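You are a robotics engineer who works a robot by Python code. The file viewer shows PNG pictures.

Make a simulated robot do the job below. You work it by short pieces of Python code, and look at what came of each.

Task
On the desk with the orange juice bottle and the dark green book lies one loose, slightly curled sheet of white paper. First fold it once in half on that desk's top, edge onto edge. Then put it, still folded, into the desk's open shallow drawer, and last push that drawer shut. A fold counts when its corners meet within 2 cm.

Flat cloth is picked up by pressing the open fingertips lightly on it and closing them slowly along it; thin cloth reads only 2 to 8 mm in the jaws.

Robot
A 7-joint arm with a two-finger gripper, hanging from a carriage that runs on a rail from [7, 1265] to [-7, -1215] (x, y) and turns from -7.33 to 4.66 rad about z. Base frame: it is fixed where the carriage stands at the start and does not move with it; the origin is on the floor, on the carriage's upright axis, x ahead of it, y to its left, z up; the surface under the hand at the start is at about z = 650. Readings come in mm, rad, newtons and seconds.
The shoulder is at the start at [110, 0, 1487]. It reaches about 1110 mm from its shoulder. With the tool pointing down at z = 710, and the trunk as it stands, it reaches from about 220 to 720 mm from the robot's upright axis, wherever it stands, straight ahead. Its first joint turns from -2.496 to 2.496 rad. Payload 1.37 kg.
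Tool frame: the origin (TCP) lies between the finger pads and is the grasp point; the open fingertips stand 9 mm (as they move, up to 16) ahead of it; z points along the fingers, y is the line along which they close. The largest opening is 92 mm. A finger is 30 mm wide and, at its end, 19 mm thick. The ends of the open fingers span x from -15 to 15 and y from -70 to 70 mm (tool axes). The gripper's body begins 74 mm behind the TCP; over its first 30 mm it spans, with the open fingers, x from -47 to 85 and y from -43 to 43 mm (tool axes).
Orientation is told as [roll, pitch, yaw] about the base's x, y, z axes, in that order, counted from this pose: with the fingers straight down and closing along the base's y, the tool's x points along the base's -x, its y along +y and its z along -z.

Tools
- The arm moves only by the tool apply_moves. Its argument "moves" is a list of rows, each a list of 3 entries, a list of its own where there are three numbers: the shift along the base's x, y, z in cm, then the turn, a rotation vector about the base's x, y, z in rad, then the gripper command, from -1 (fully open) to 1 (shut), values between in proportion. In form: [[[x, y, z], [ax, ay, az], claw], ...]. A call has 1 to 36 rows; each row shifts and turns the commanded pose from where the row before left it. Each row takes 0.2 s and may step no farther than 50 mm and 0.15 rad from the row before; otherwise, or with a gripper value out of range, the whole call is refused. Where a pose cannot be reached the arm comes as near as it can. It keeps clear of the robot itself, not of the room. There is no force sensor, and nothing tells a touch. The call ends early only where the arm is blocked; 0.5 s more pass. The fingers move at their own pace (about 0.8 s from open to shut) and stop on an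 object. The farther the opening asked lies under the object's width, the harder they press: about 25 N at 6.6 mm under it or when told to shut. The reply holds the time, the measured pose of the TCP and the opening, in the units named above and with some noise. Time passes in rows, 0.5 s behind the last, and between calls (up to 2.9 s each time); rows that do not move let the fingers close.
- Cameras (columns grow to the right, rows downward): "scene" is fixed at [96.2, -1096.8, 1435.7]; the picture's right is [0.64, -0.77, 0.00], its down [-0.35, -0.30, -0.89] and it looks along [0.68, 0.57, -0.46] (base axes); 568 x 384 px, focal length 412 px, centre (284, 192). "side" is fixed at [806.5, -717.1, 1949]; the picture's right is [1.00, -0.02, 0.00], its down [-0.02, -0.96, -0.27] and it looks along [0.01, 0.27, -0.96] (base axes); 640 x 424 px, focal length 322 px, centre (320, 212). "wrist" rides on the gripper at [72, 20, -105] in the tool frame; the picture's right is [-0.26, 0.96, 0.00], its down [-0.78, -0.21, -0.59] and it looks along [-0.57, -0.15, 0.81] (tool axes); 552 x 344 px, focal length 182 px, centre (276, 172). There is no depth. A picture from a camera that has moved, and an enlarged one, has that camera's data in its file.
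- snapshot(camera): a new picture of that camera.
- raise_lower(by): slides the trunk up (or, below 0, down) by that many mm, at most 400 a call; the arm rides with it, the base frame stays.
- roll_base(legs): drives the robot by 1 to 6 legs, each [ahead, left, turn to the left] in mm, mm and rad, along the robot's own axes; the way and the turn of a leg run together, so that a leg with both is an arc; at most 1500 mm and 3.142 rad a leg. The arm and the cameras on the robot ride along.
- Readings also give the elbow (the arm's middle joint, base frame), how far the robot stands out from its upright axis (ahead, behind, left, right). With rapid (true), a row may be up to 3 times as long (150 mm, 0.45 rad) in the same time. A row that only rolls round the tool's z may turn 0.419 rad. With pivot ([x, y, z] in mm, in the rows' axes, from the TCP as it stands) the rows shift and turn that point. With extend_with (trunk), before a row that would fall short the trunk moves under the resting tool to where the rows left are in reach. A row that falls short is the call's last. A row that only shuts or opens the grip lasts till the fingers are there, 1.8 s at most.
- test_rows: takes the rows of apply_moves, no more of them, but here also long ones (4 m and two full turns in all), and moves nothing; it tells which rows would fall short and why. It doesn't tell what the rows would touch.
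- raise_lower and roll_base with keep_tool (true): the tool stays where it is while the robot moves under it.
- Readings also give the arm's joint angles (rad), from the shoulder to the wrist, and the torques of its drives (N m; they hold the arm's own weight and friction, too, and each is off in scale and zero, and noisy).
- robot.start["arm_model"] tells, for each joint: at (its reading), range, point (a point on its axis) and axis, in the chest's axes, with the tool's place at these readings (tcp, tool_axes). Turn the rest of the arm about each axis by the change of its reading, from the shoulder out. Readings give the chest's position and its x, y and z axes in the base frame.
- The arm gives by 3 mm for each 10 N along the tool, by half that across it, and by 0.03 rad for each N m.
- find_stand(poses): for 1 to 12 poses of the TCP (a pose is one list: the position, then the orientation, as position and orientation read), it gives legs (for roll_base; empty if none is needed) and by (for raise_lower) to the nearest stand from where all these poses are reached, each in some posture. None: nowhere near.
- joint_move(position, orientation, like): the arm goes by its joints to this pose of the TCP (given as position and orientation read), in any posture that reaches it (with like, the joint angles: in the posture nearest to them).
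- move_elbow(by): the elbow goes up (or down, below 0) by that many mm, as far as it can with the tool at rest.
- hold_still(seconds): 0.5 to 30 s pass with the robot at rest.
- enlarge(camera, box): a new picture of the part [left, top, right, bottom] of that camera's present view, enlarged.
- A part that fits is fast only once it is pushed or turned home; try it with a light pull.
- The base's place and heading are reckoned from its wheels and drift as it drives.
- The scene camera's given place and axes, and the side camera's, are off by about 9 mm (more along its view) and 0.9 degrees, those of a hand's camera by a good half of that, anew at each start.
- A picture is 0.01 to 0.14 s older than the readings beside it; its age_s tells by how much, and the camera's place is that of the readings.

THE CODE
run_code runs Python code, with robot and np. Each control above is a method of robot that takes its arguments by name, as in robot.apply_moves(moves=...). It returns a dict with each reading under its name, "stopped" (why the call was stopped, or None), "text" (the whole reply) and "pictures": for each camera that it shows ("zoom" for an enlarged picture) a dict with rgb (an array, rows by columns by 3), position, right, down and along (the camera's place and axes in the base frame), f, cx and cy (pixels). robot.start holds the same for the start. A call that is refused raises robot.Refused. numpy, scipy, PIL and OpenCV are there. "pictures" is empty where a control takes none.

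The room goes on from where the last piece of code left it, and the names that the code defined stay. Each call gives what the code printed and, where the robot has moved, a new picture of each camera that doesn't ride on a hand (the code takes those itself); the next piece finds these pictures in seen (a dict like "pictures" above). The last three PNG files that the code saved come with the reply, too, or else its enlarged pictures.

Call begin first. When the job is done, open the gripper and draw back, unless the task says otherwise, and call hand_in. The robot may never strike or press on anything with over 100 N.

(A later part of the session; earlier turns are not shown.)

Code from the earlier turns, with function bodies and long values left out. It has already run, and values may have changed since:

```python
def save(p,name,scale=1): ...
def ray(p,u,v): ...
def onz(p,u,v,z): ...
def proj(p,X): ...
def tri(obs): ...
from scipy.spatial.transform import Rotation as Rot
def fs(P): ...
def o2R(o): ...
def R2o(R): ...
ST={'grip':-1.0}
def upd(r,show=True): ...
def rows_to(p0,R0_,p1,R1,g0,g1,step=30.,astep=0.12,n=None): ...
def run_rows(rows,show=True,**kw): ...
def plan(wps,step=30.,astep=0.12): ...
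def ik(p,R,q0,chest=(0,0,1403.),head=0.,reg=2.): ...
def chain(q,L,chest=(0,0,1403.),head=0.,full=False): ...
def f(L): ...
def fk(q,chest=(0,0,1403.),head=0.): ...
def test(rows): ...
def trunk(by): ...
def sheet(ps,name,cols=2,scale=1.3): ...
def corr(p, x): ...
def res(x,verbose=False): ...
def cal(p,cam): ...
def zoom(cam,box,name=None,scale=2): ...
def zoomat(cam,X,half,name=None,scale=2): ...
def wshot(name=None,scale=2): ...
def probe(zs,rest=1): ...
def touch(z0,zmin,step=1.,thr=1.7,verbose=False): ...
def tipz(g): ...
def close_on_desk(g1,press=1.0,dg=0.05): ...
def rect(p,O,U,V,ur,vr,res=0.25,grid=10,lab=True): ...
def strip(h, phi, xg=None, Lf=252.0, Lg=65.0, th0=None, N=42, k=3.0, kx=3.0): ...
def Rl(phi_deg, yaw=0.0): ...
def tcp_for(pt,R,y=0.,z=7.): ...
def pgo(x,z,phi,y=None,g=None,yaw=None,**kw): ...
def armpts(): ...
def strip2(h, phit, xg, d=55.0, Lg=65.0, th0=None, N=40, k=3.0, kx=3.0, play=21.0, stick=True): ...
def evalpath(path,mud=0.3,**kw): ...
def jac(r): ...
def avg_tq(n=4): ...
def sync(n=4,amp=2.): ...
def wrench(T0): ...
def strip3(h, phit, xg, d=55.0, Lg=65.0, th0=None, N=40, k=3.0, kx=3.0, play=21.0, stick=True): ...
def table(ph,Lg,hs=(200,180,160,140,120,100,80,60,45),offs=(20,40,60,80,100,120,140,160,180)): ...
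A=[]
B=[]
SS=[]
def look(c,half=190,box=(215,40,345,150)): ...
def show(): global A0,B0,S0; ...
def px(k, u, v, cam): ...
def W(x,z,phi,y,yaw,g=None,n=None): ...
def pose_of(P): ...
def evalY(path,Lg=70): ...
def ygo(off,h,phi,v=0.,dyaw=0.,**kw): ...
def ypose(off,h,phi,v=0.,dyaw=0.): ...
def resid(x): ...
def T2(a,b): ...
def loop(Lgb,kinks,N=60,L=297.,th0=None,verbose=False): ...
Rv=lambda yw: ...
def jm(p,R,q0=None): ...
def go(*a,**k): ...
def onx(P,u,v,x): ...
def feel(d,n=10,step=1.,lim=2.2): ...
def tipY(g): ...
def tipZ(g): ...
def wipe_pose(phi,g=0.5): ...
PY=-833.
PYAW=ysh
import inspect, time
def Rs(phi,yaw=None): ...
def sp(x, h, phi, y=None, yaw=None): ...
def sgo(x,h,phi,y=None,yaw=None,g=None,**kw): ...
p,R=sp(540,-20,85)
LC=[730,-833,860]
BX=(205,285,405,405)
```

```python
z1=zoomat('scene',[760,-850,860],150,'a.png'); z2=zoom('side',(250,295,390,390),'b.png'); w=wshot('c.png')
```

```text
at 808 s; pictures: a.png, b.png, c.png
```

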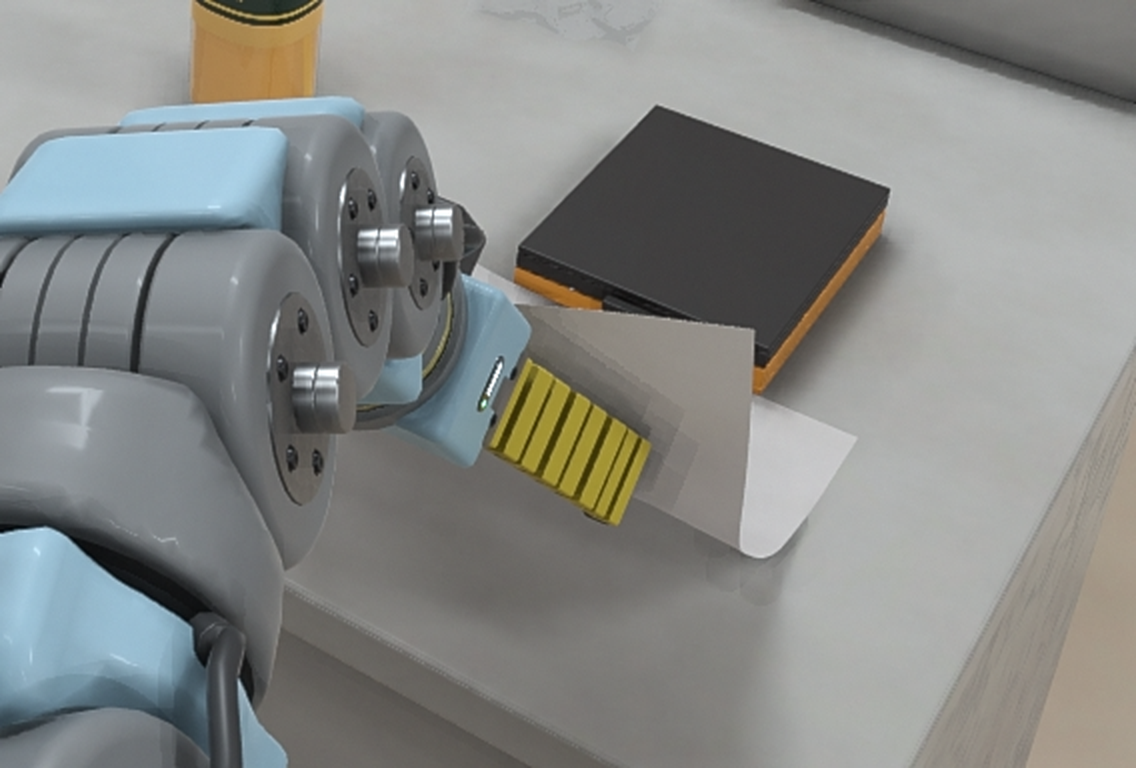

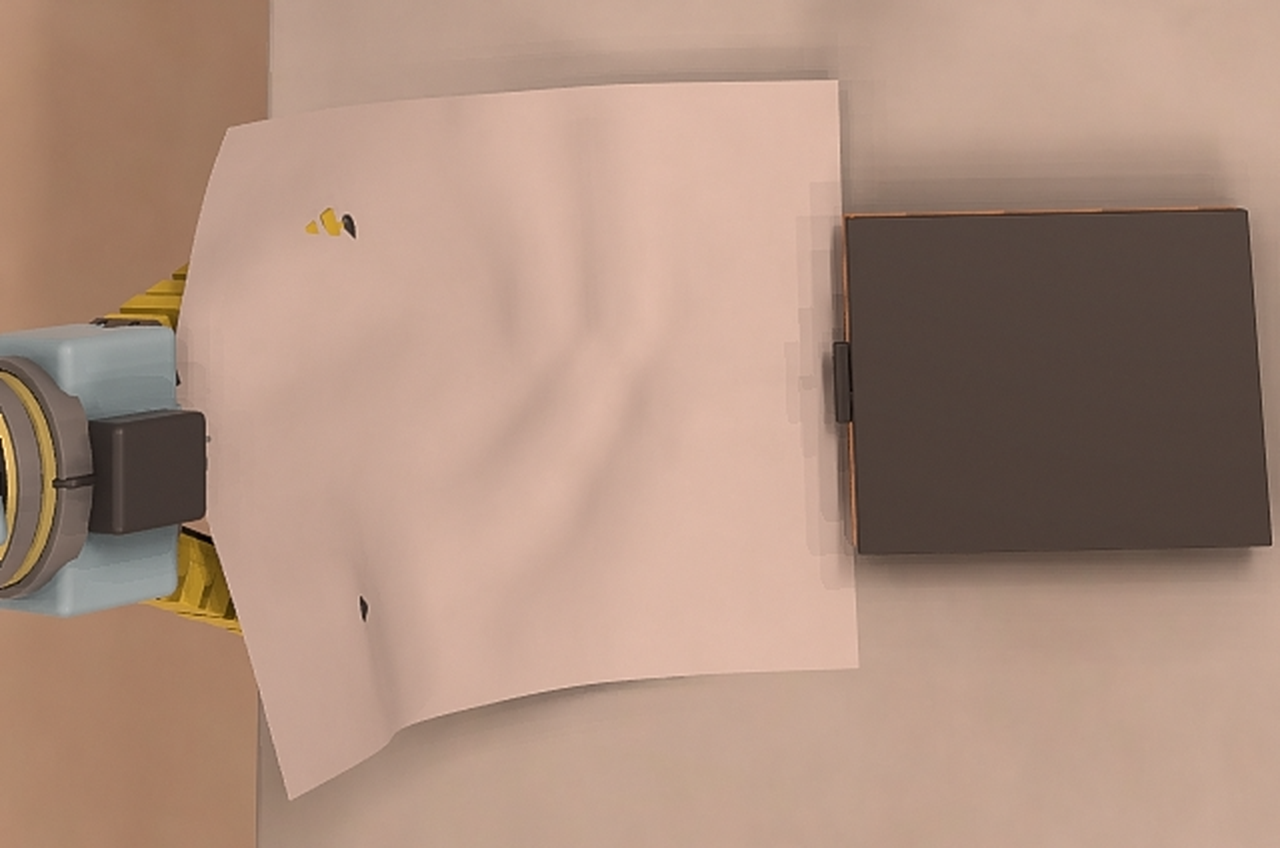

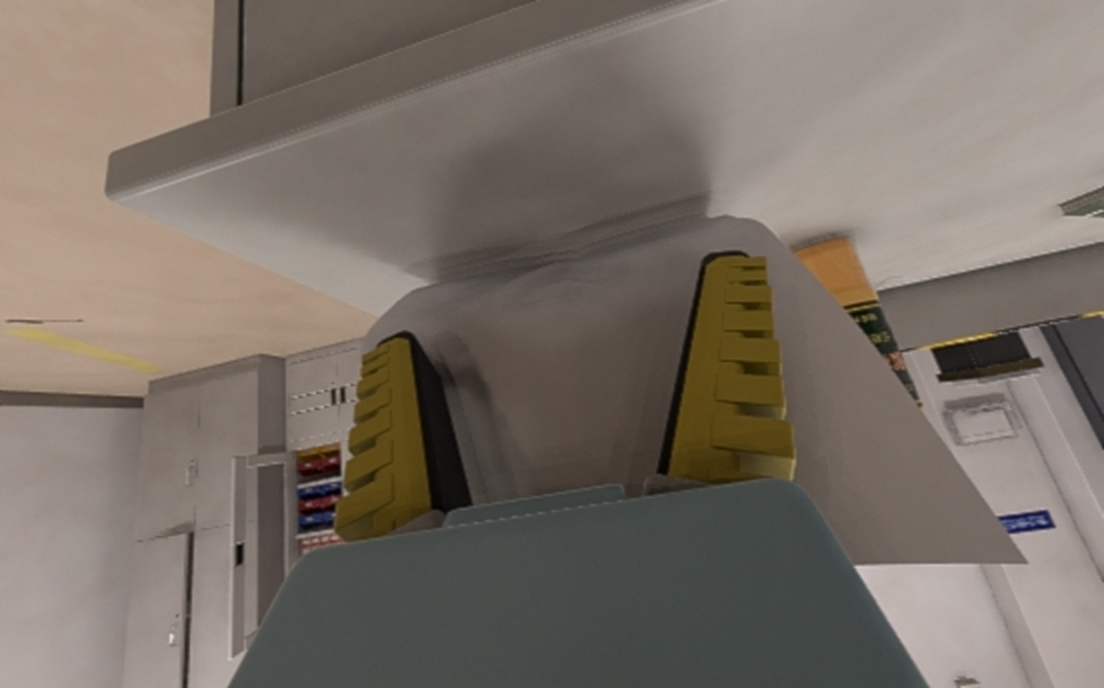

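```python
print(T2((753,328),(290,800)), T2((857,437),(858,667)))
# right edge by curve matching
from scipy.interpolate import interp1d
def curve_tri(Pa,ca,Pb,cb,n=200):
    ca=np.array(ca,float);cb=np.array(cb,float)
    t=np.r_[0,np.cumsum(np.linalg.norm(np.diff(ca,axis=0),axis=1))]; fa=interp1d(t/t[-1],ca,axis=0)(np.linspace(0,1,n))
    out=[]
    for b in cb:
        rs=[tri([(Pa,a[0]/2,a[1]/2),(Pb,b[0]/2,b[1]/2)]) for a in fa]
        k=int(np.argmin([r[1].sum() for r in rs])); out.append(np.r_[rs[k][0],rs[k][1].sum()])
    return np.array(out)
print(curve_tri(z1,[(857,437),(815,500),(780,548),(765,557),(748,556),(739,543),(745,480),(750,410),(753,328)],z2,[(858,667),(750,673),(650,680),(560,690),(480,707),(400,730),(385,748),(340,775),(290,800)]).round(1))
from scipy.optimize import minimize
def strip(sc,x,h,th0=None,N=33,Lg=77.,Lt=297.):
    # far edge at x=0, sheet runs toward -x ; u = distance from the far edge toward the robot
    ds=Lt/N; kc=(Lt-sc)/ds; wv=np.clip(kc-np.arange(N),0,1)
    th=np.linspace(0,1,N)**2*1.0 if th0 is None else th0
    wt=(N-np.arange(N)-0.5)*ds*ds/Lg**3
    def E(t): return 0.5*np.sum(np.diff(t)**2)/ds+wt@np.sin(t)
    def G(t):
        g=wt*np.cos(t); d=np.diff(t)/ds; g[1:]+=d; g[:-1]-=d; return g
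    Tm=np.tril(np.ones((N,N)))*ds
    cons=[dict(type='eq',fun=lambda t:np.array([ds*wv@np.cos(t)-x,ds*wv@np.sin(t)-h]),jac=lambda t:np.array([-ds*wv*np.sin(t),ds*wv*np.cos(t)])),
          dict(type='ineq',fun=lambda t:Tm@np.sin(t),jac=lambda t:Tm*np.cos(t))]
    r=minimize(lambda t:100*E(t),th,jac=lambda t:100*G(t),constraints=cons,method='SLSQP',options=dict(maxiter=300,ftol=1e-10))
    t=r.x; U=np.r_[0,np.cumsum(np.cos(t))*ds]; H=np.r_[0,np.cumsum(np.sin(t))*ds]
    return r.fun/100,t,U,H,t[min(N-1,int(kc))]
def force(sc,x,h,th0):
    e,t,U,H,a=strip(sc,x,h,th0); ex=strip(sc,x-1,h,t)[0]; eh=strip(sc,x,h+1,t)[0]
    F=np.array([ex-e,eh-e])*77**3  # (forward, up) in mm of sheet weight
    n=np.array([np.sin(a),np.cos(a)]); tt=np.array([-np.cos(a),np.sin(a)])
    return t,U,H,np.degrees(a),F,np.degrees(np.arctan2(F@tt,F@n))
for sc in (85,):
  for X in (700,715,730,745,760,775,790):
    t=None; row=[]
    for h in (105,95,85,75,65,55,45):
        if np.hypot(875-X,h)>297-sc-2: continue
        t,U,H,a,F,fa=force(sc,875-X,h,t); row.append(f'h{h}: a{a:.0f} F{np.linalg.norm(F):.0f} fr{fa:.0f} e({875-U[-1]:.0f},{H[-1]:.0f})')
    print(sc,X,' | '.join(row))
```

```text
(array([ 688.3, -932.6,  974.1]), array([0.3, 0.3])) (array([ 875.4, -932.6,  798.6]), array([0.5, 0.5]))
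[[ 875.3 -932.5  796.7    0.2]
 [ 835.5 -933.   799.1    0. ]
 [ 798.9 -933.5  804.7    0.2]
 [ 766.4 -933.7  815.9    0.2]
 [ 741.8 -924.4  888.8    0. ]
 [ 713.  -935.9  864.6    0.6]
 [ 707.8 -940.9  866.1    0. ]
 [ 693.8 -946.   879.3    0. ]
 [ 686.5 -935.5  959.5    0. ]]
85 700 h105: a42 F220 fr43 e(630,153) | h95: a48 F192 fr33 e(635,150) | h85: a56 F171 fr12 e(645,150) | h75: a66 F199 fr-11 e(659,149) | h65: a77 F289 fr-26 e(677,147) | h55: a91 F473 fr-32 e(702,140) | h45: a107 F809 fr-30 e(730,124)
85 715 h105: a64 F172 fr39 e(671,178) | h95: a72 F154 fr24 e(684,174) | h85: a82 F163 fr5 e(701,169) | h75: a93 F214 fr-11 e(720,160) | h65: a105 F319 fr-20 e(742,146) | h55: a119 F500 fr-22 e(764,125) | h45: a136 F793 fr-18 e(784,95)
85 730 h105: a85 F143 fr42 e(721,189) | h95: a94 F134 fr26 e(737,180) | h85: a104 F152 fr7 e(755,166) | h75: a115 F210 fr-7 e(773,148) | h65: a127 F308 fr-13 e(789,126) | h55: a141 F466 fr-13 e(803,98) | h45: a157 F683 fr-9 e(813,65)
85 745 h105: a103 F121 fr49 e(768,187) | h95: a112 F115 fr32 e(783,171) | h85: a122 F136 fr11 e(797,152) | h75: a133 F190 fr-2 e(811,129) | h65: a145 F279 fr-7 e(821,103) | h55: a158 F400 fr-6 e(828,73) | h45: a173 F556 fr-2 e(830,41)
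85 760 h105: a118 F103 fr58 e(807,176) | h95: a127 F97 fr39 e(819,156) | h85: a137 F116 fr17 e(830,134) | h75: a147 F164 fr4 e(838,109) | h65: a159 F236 fr-1 e(843,82) | h55: a171 F328 fr-0 e(845,54) | h45: a184 F440 fr3 e(842,25)
85 775 h105: a40 F5888 fr81 e(703,149) | h95: a35 F5046 fr79 e(699,132) | h85: a-36 F117 fr-77 e(713,27) | h75: a-42 F124 fr-84 e(718,12) | h65: a-45 F125 fr-93 e(720,-0) | h55: a-42 F109 fr-111 e(710,0) | h45: a-40 F113 fr-126 e(703,-0)
85 790 h105: a129 F92 fr67 e(851,164) | h95: a138 F84 fr46 e(860,143) | h85: a147 F99 fr23 e(867,120) | h75: a157 F140 fr9 e(872,95) | h65: a168 F200 fr4 e(875,69) | h55: a179 F274 fr4 e(874,42) | h45: a192 F361 fr7 e(869,15)
at 808 s; pictures: none, as the robot has not moved
```

```python
LC=[770,-850,860]; BX=(250,295,390,390)
for a in [(708,88,42),(716,83,40),(726,80,36),(738,78,30)]:
    sgo(*a,step=6,astep=0.05); look(LC,160,BX)
show()
```

```text
t 809.0 p [690.7, -833.3, 886.6] o [0.006, -0.73, 0.02] w 92.0 q [-0.312, 0.026, 0.297, 0.428, 0.333, -0.361, 0.408] elb [308.0, -915.4, 1059.9] stopped None
t 810.0 p [699.5, -832.5, 881.1] o [0.001, -0.701, 0.024] w 92.0 q [-0.325, 0.038, 0.293, 0.414, 0.349, -0.367, 0.382] elb [320.8, -912.4, 1068.4] stopped None
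t 810.9 p [709.8, -833.1, 880.3] o [0.002, -0.628, 0.026] w 92.0 q [-0.332, 0.065, 0.293, 0.396, 0.396, -0.393, 0.328] elb [344.0, -906.1, 1073.6] stopped None
t 812.1 p [721.3, -831.8, 879.2] o [0.005, -0.524, 0.019] w 92.0 q [-0.339, 0.099, 0.29, 0.372, 0.433, -0.429, 0.269] elb [377.0, -895.7, 1088.2] stopped None
at 812 s; pictures: scene, side, a.png, b.png, c.png
```

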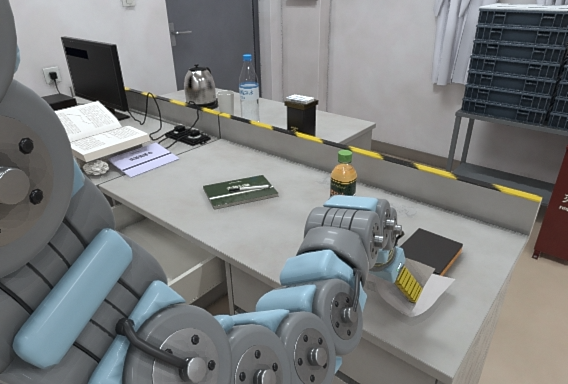

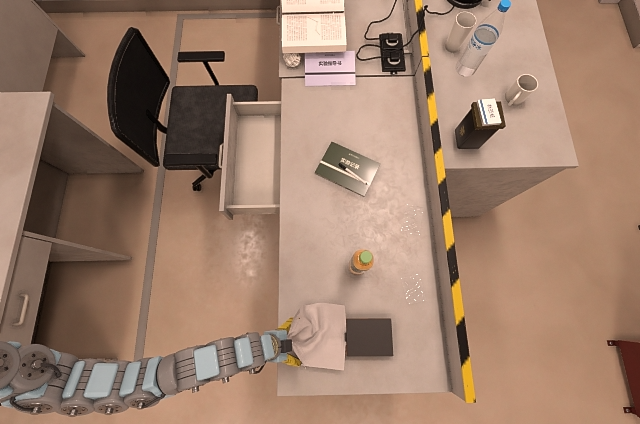

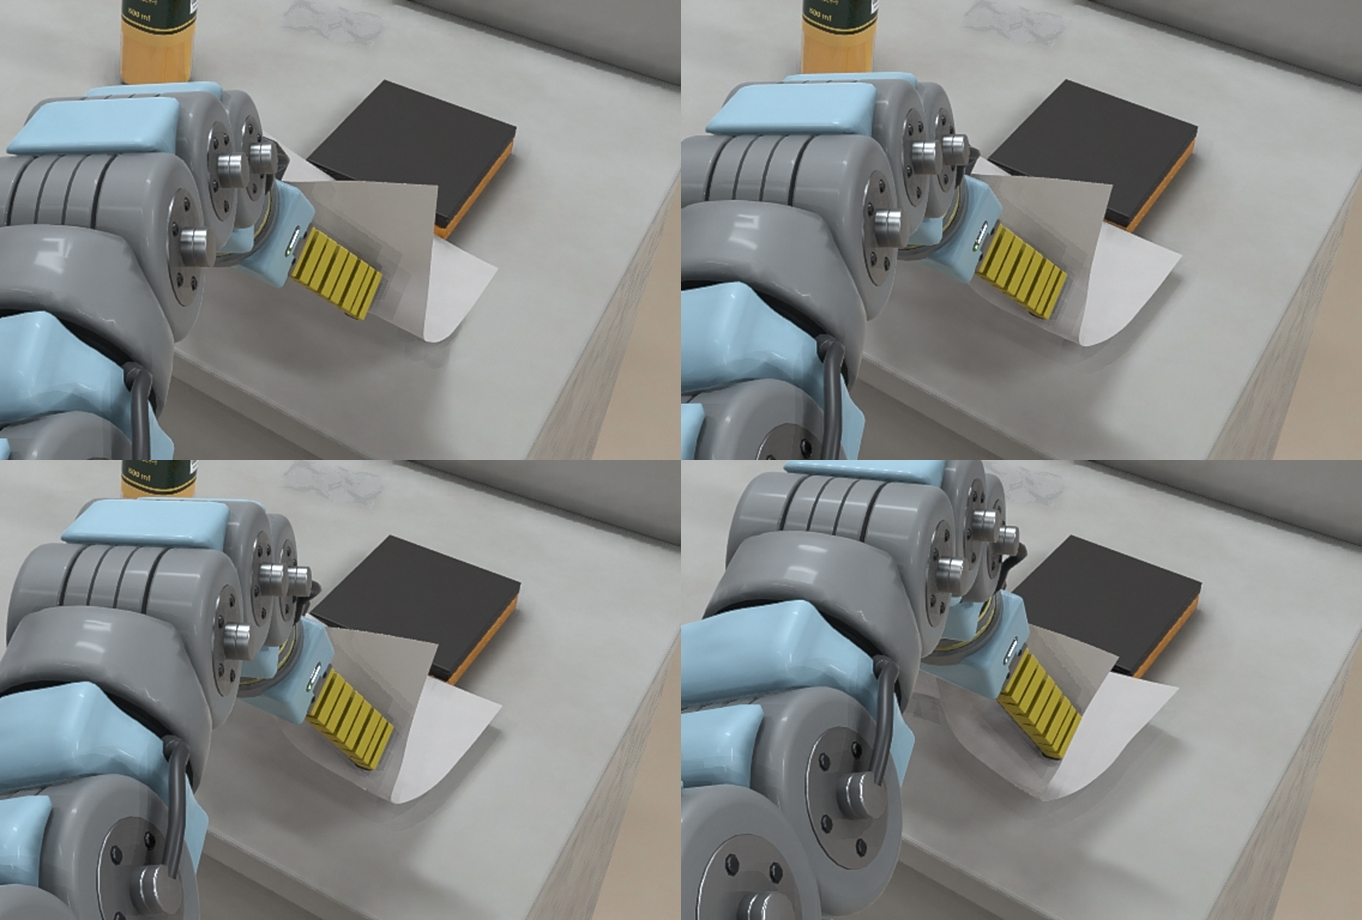

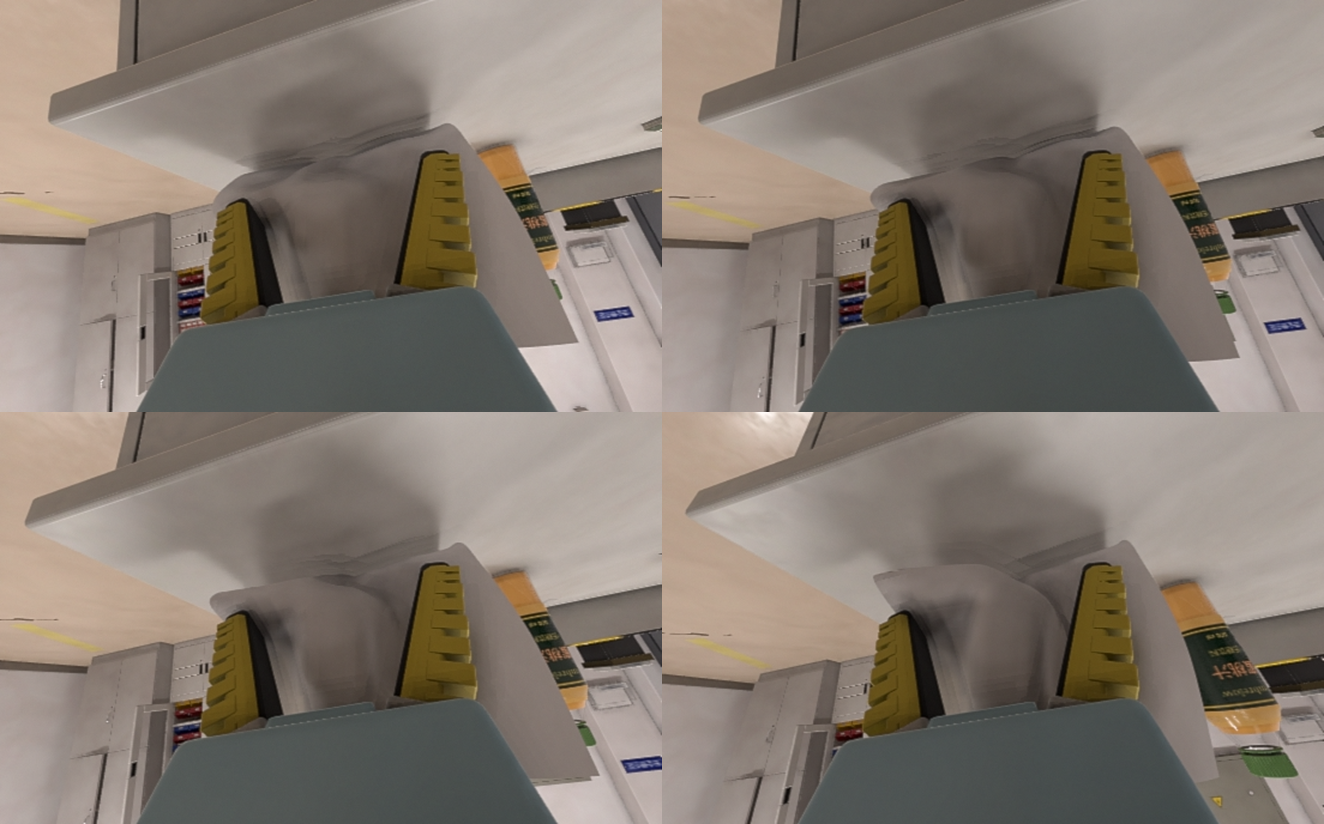

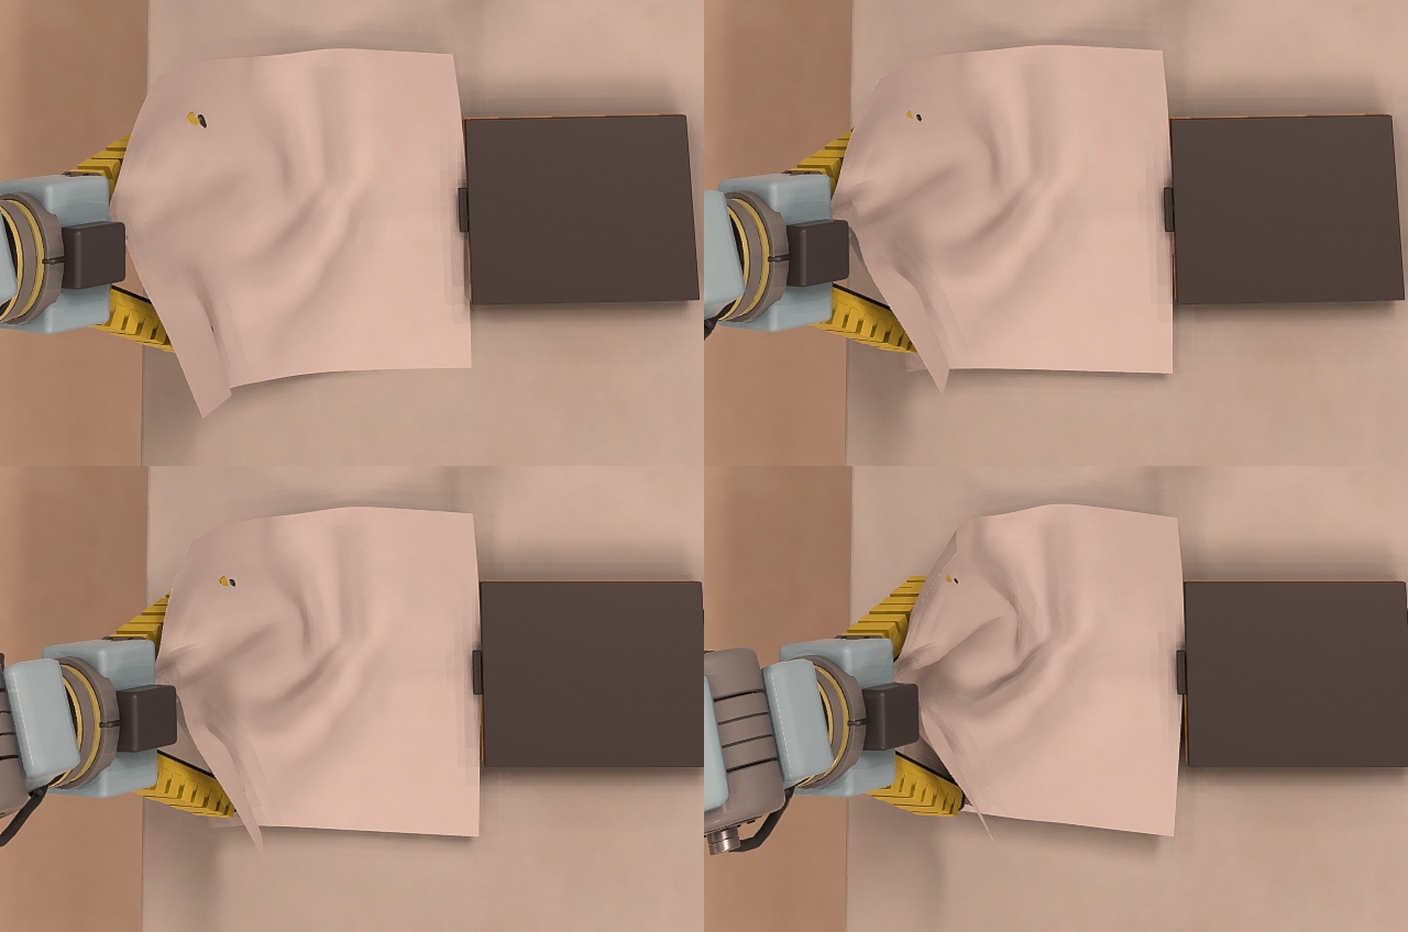

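```python
for a in [(716,86,40),(703,96,42),(683,90,50),(668,74,60)]:
    sgo(*a,step=8,astep=0.06); look(LC,160,BX)
show()
```

```text
t 813.5 p [700.7, -833.6, 884.1] o [-0.003, -0.696, 0.025] w 92.0 q [-0.34, 0.038, 0.312, 0.412, 0.374, -0.368, 0.398] elb [323.4, -912.7, 1069.5] stopped None
t 814.5 p [687.4, -832.2, 893.9] o [0.003, -0.724, 0.022] w 92.0 q [-0.311, 0.021, 0.314, 0.44, 0.358, -0.37, 0.433] elb [306.9, -921.0, 1067.0] stopped None
t 815.7 p [667.4, -832.9, 885.2] o [0.003, -0.867, 0.021] w 92.0 q [-0.314, -0.021, 0.291, 0.449, 0.192, -0.304, 0.527] elb [261.5, -922.4, 1045.4] stopped None
t 817.1 p [652.4, -833.7, 866.5] o [-0.001, -1.044, 0.027] w 92.0 q [-0.298, -0.045, 0.204, 0.422, -0.106, -0.192, 0.6] elb [217.4, -908.7, 1013.2] stopped None
at 817 s; pictures: scene, side, a.png, b.png, c.png
```

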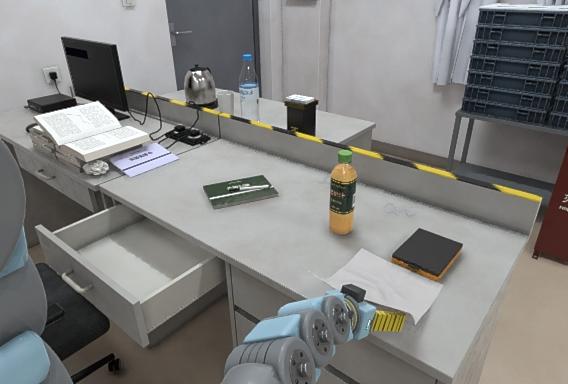

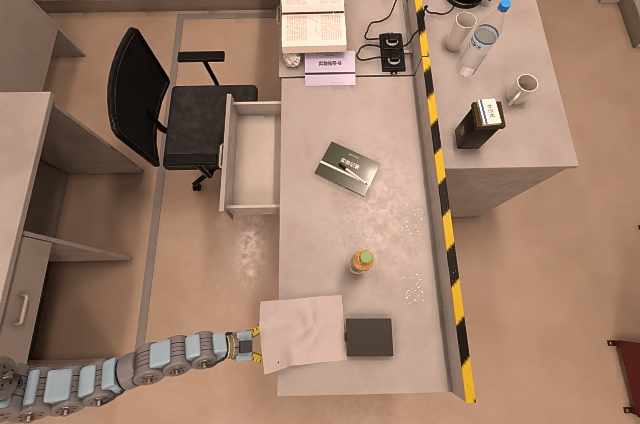

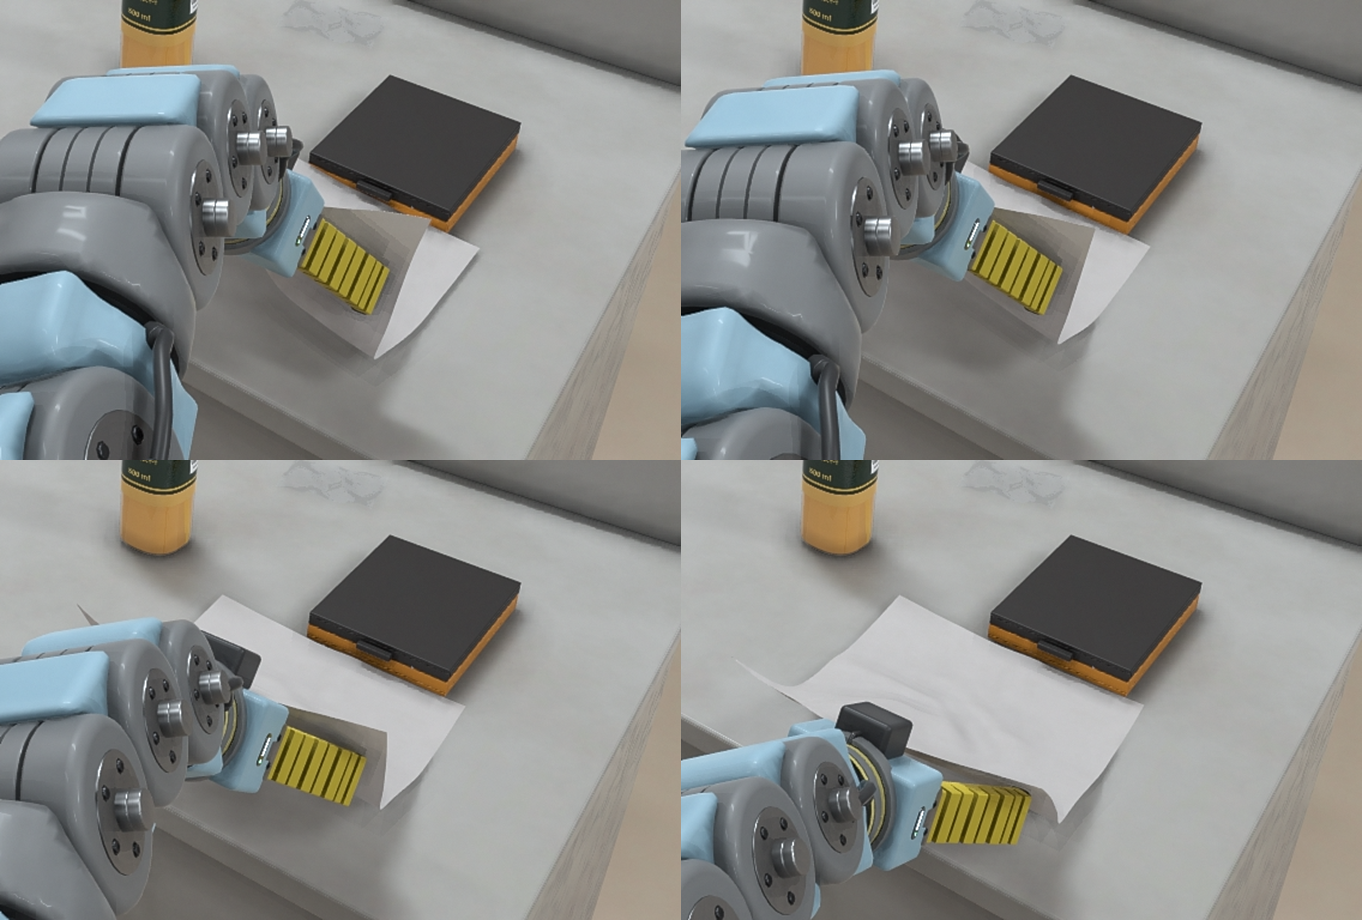

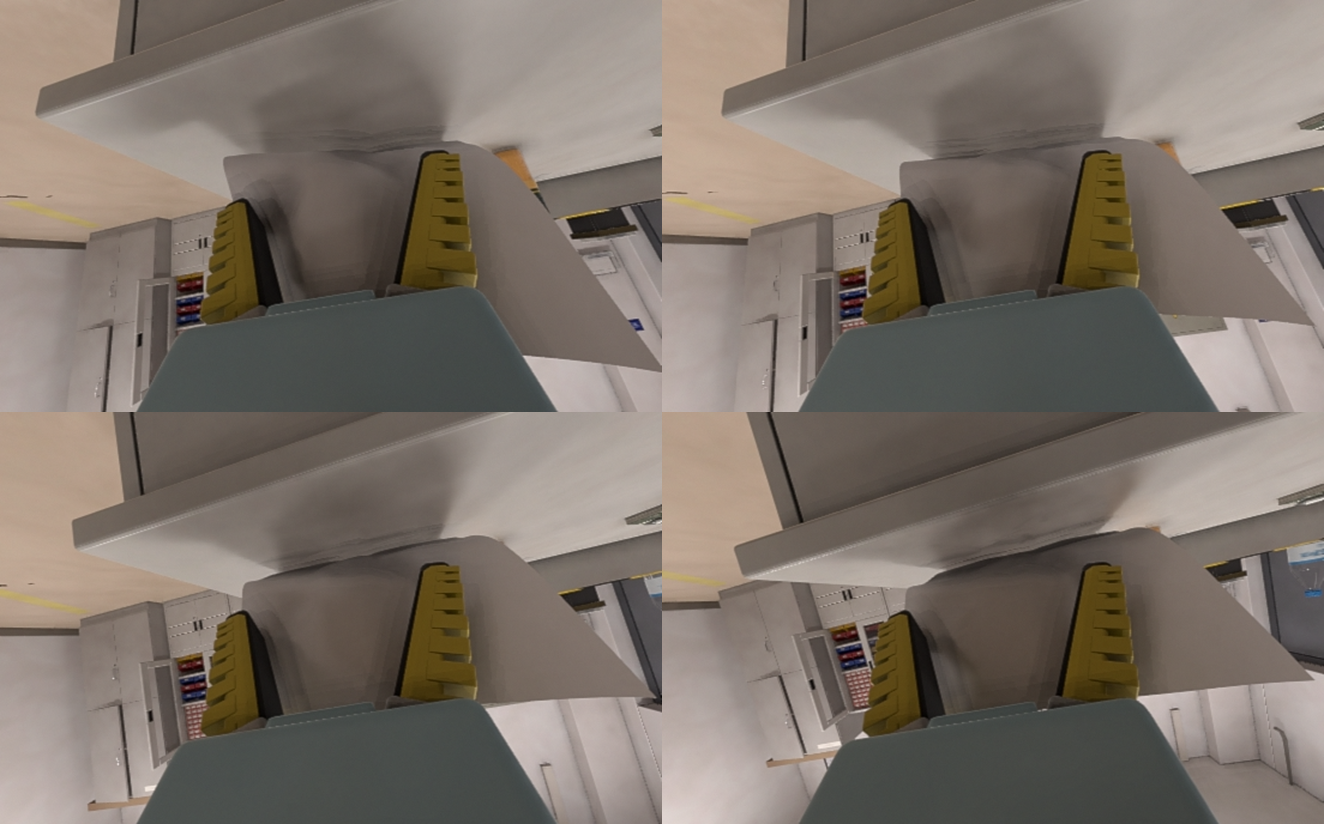

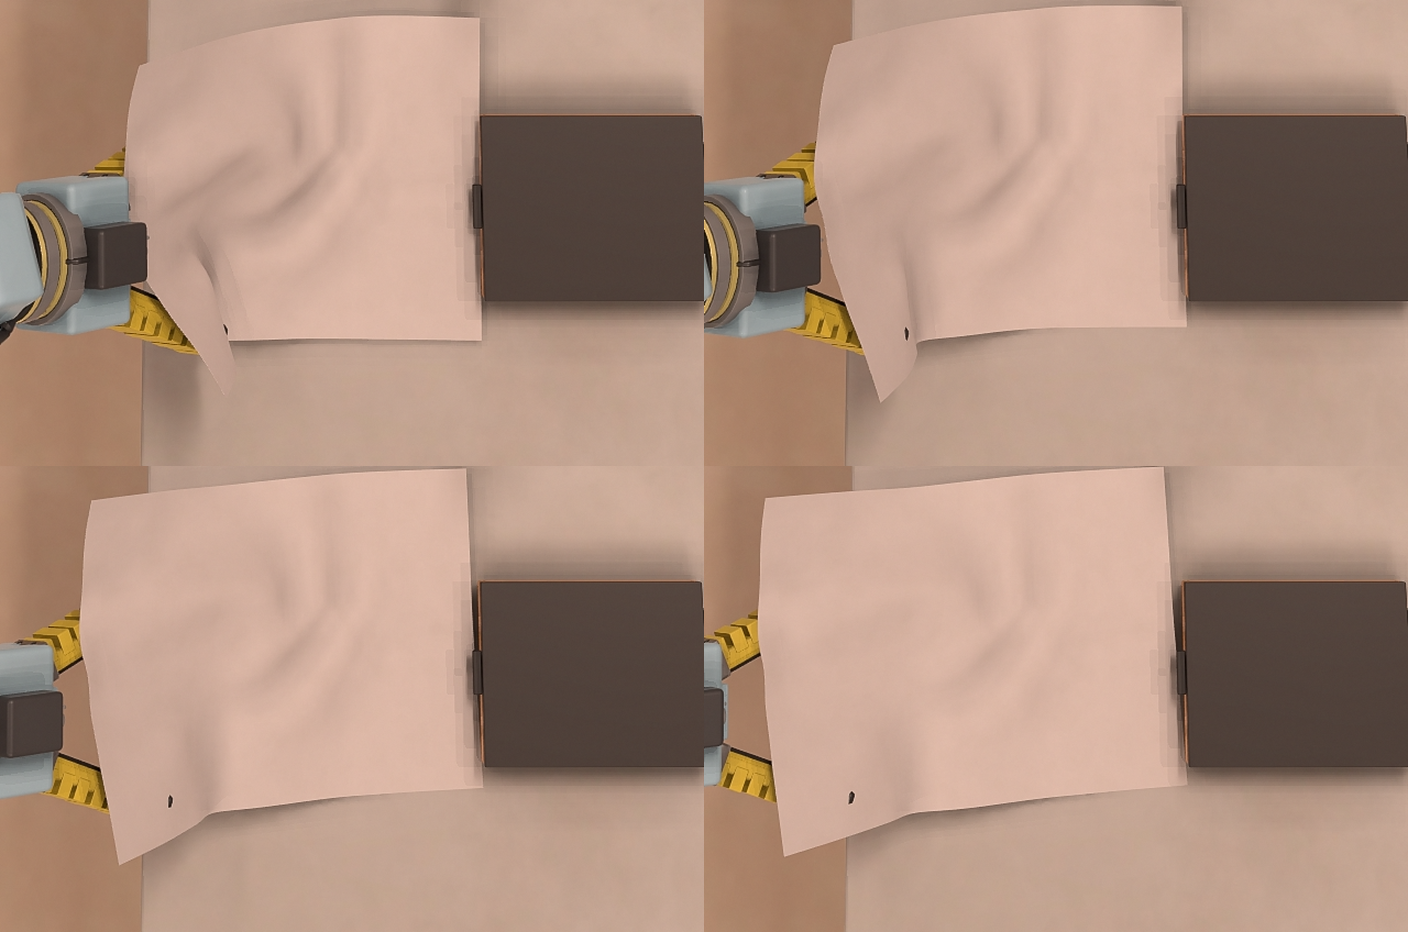

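```python
for g in np.arange(-1,1.01,0.25): print(round(g,2), tipz(g))
z1=zoomat('scene',[760,-810,840],170,'a.png'); z2=zoom('side',(240,285,390,385),'b.png')
```

```text
-1.0 810.0
-0.75 812.25
-0.5 814.15
-0.25 815.525
0.0 815.9
0.25 815.8125
0.5 814.875
0.75 813.78
1.0 812.3
at 817 s; pictures: a.png, b.png
```

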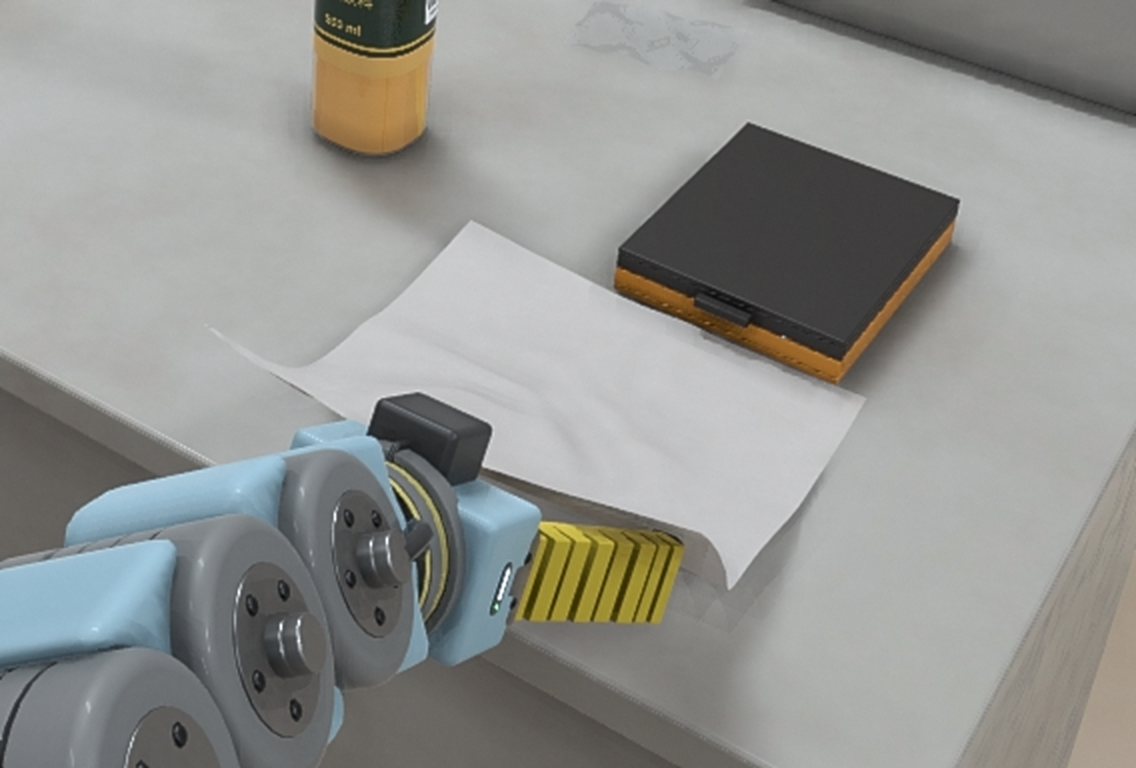

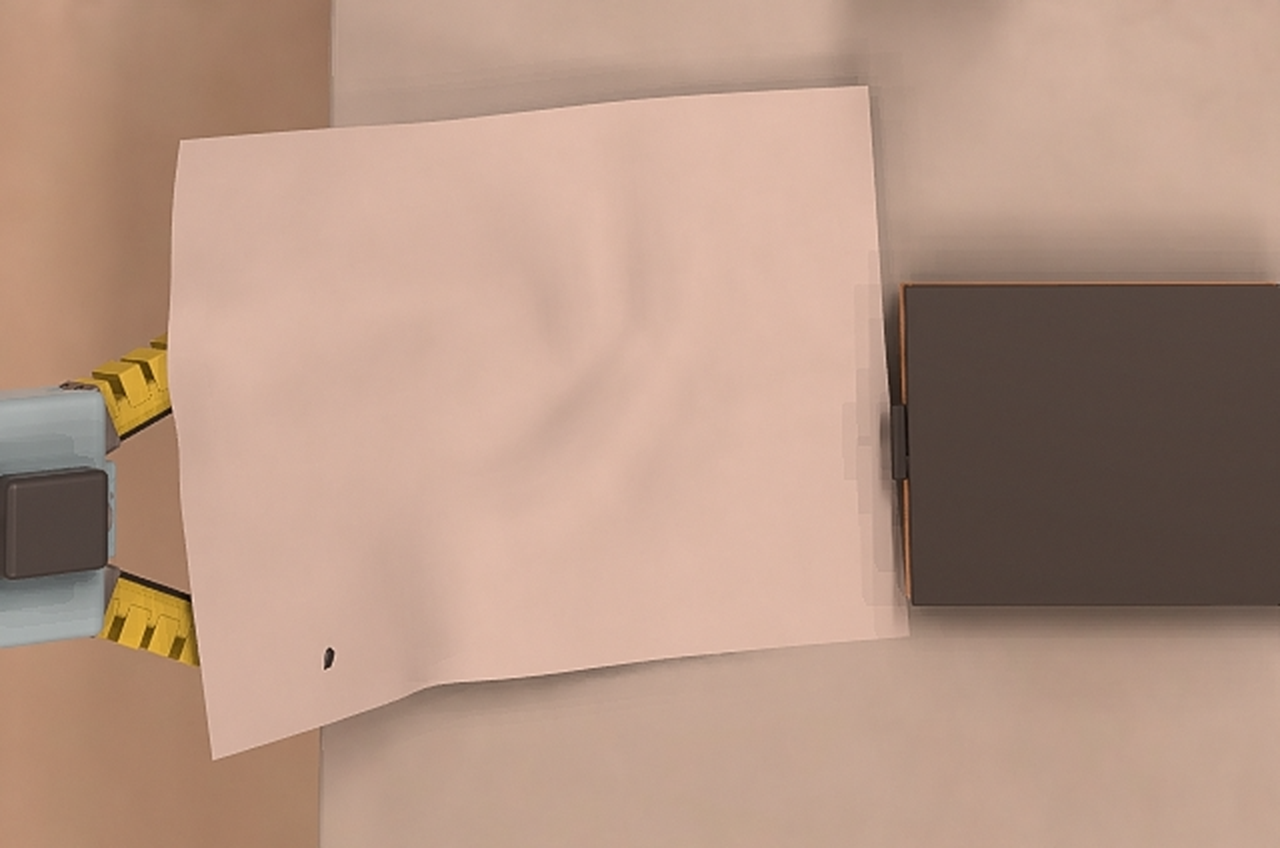

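```python
for a in [(650,55,70),(637,35,80),(629,10,85),(626,-40,87)]:
    sgo(*a,step=10,astep=0.06)
sgo(545,-40,87)
z1=zoomat('scene',[730,-810,820],190,'a.png'); z2=zoom('side',(235,280,405,390),'b.png'); w=wshot('c.png')
```

```text
t 818.4 p [636.6, -834.9, 844.9] o [0.006, -1.214, 0.015] w 92.0 q [-0.129, -0.047, 0.058, 0.375, -0.431, -0.058, 0.576] elb [180.9, -862.3, 986.4] stopped None
t 819.9 p [625.5, -834.2, 822.6] o [-0.012, -1.398, 0.028] w 92.0 q [0.201, -0.033, -0.08, 0.288, -0.593, 0.122, 0.36] elb [175.7, -816.2, 967.5] stopped None
t 821.2 p [619.2, -834.5, 796.9] o [0.015, -1.482, 0.01] w 92.0 q [0.405, -0.012, -0.113, 0.209, -0.67, 0.229, 0.262] elb [185.9, -808.8, 955.0] stopped None
t 823.0 p [615.5, -833.2, 746.6] o [0.089, -1.519, -0.066] w 92.0 q [0.565, 0.096, -0.119, -0.009, -0.538, 0.394, -0.059] elb [253.6, -854.4, 960.5] stopped None
t 824.1 p [537.5, -836.9, 746.4] o [0.072, -1.516, -0.045] w 92.0 q [0.497, -0.019, -0.073, 0.136, -0.616, 0.344, 0.152] elb [150.9, -819.4, 944.1] stopped None
at 824 s; pictures: scene, side, a.png, b.png, c.png
```

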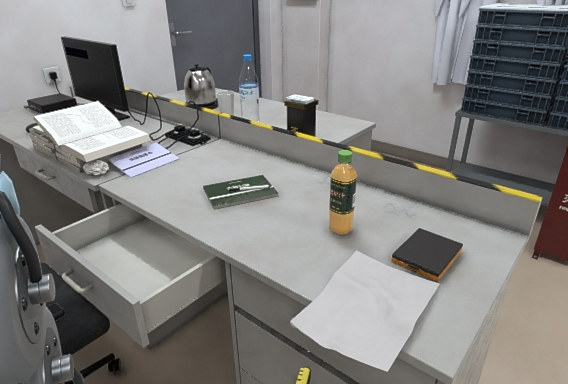

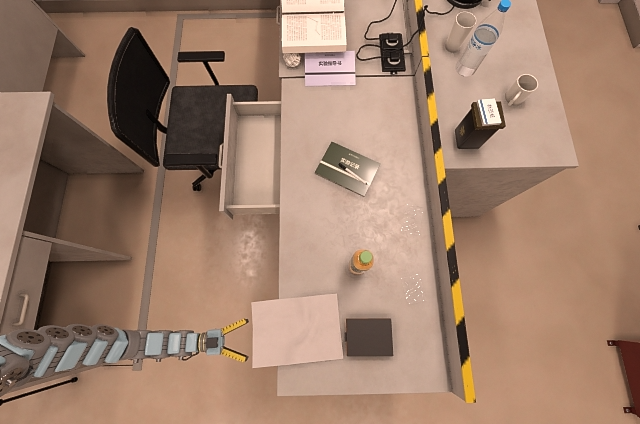

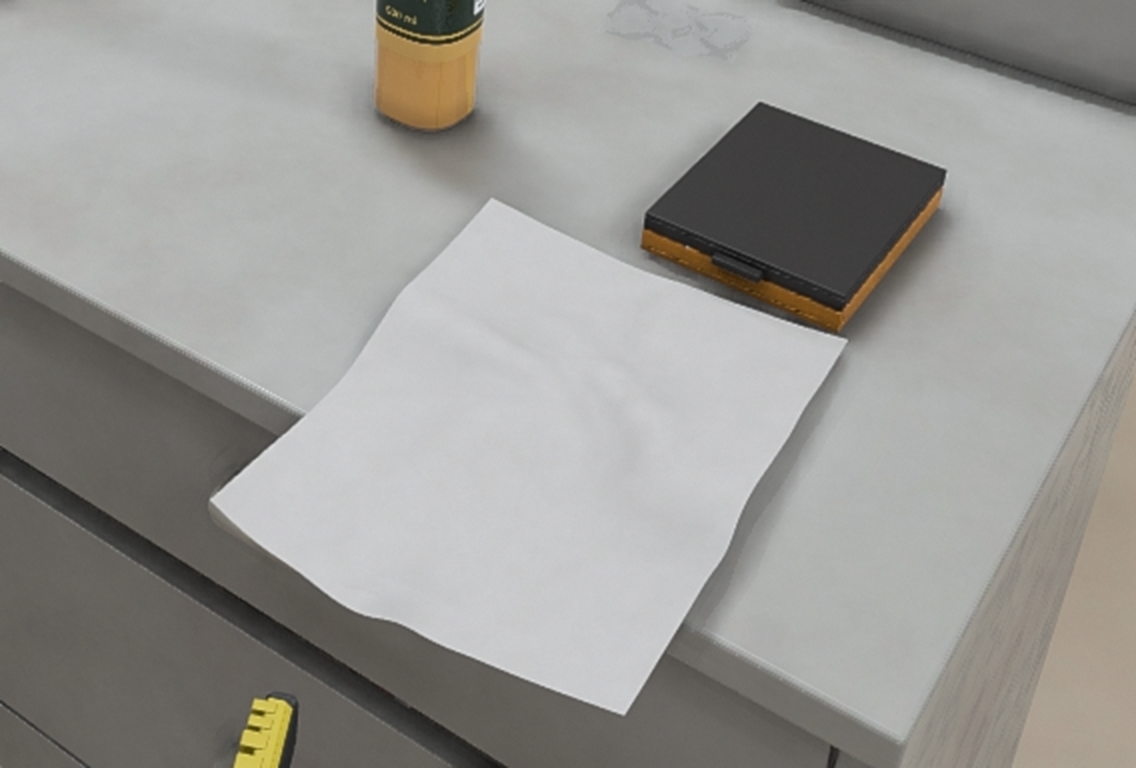

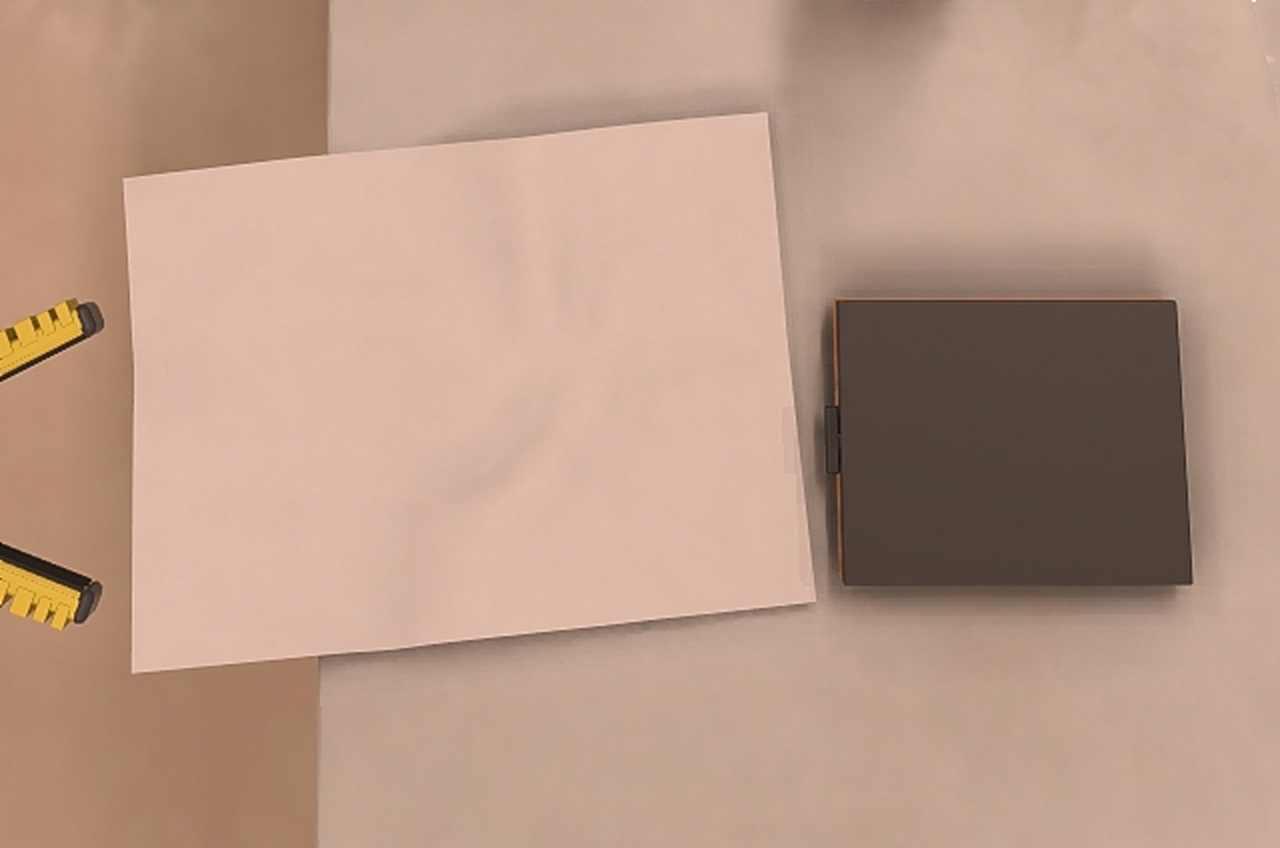

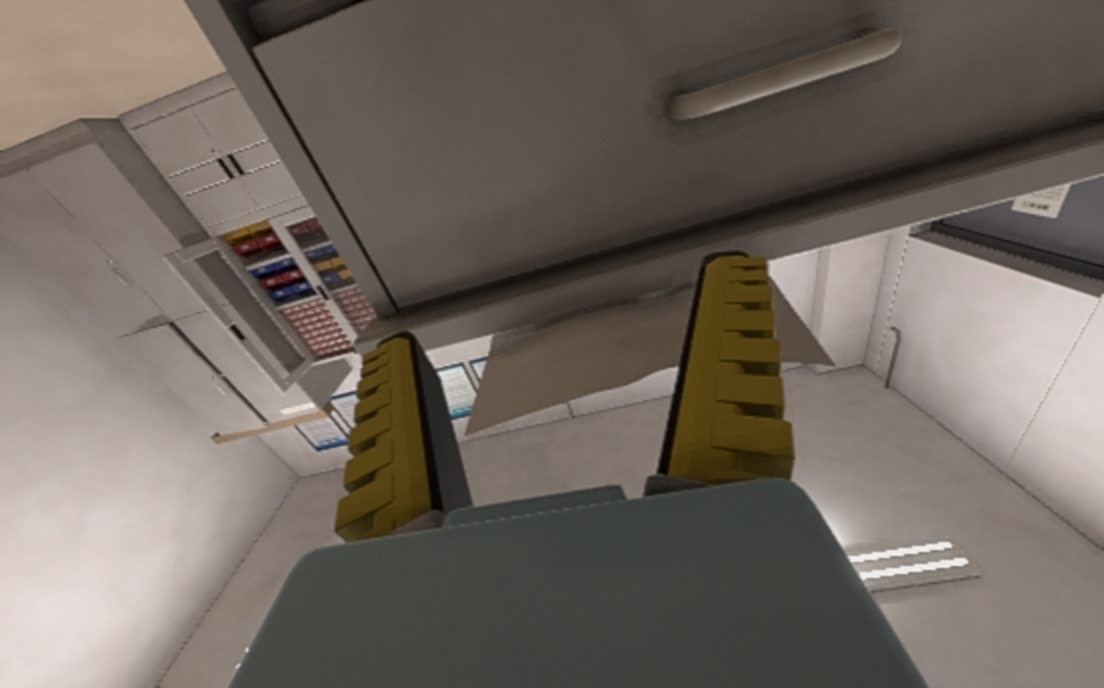

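```python
C4=[T2((492,198),(767,112)),T2((848,340),(815,602)),T2((625,715),(132,673)),T2((211,499),(123,178))]
for c in C4: print(c)
C4=np.array([c[0] for c in C4]); print(C4.mean(0), np.arctan2(*((C4[0]+C4[1]-C4[2]-C4[3])[[1,0]])))
print('case',T2((645,213),(839,301)),T2((846,298),(846,585)))
print('near edge',curve_tri(z1,[(211,499),(240,530),(300,570),(355,613),(395,622),(450,650),(540,688),(625,715)],z2,[(126,240),(130,300),(133,350),(134,400),(133,450),(133,520),(133,600)]).round(1))
```

```text
(array([ 859.6, -690.9,  812.2]), array([0.6, 0.6]))
(array([ 872.5, -897.9,  806.7]), array([0.5, 0.5]))
(array([ 578.7, -916.6,  819.3]), array([0.5, 0.5]))
(array([ 567.9, -712.5,  817.1]), array([0.5, 0.5]))
[ 719.675 -804.475  813.825] 0.0687216718037226
case (array([ 887.7, -773. ,  822.7]), array([0.5, 0.5])) (array([ 885.3, -889.2,  822.1]), array([0.7, 0.7]))
near edge [[ 568.  -739.2  807.8    0.4]
 [ 569.6 -765.1  803.6    0. ]
 [ 570.5 -786.5  798.2    0.4]
 [ 572.4 -807.8  801.4    0.2]
 [ 573.1 -828.4  804.1    0.2]
 [ 574.5 -856.7  807.2    0.4]
 [ 576.6 -888.4  812.2    0.2]]
at 824 s; pictures: none, as the robot has not moved
```

```python
import linecache
fn=inspect.getsourcefile(pgo) or pgo.__code__.co_filename
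print(pgo.__code__.co_filename, sp.__code__.co_filename, close_on_desk.__code__.co_filename)
ks=[k for k in linecache.cache if k.startswith(pgo.__code__.co_filename[:5])]
print(len(ks), ks[:3], ks[-3:])
```

```text
code33 code139 code25
11 ['code3', 'code30', 'code31'] ['code37', 'code38', 'code39']
at 824 s; pictures: none, as the robot has not moved
```

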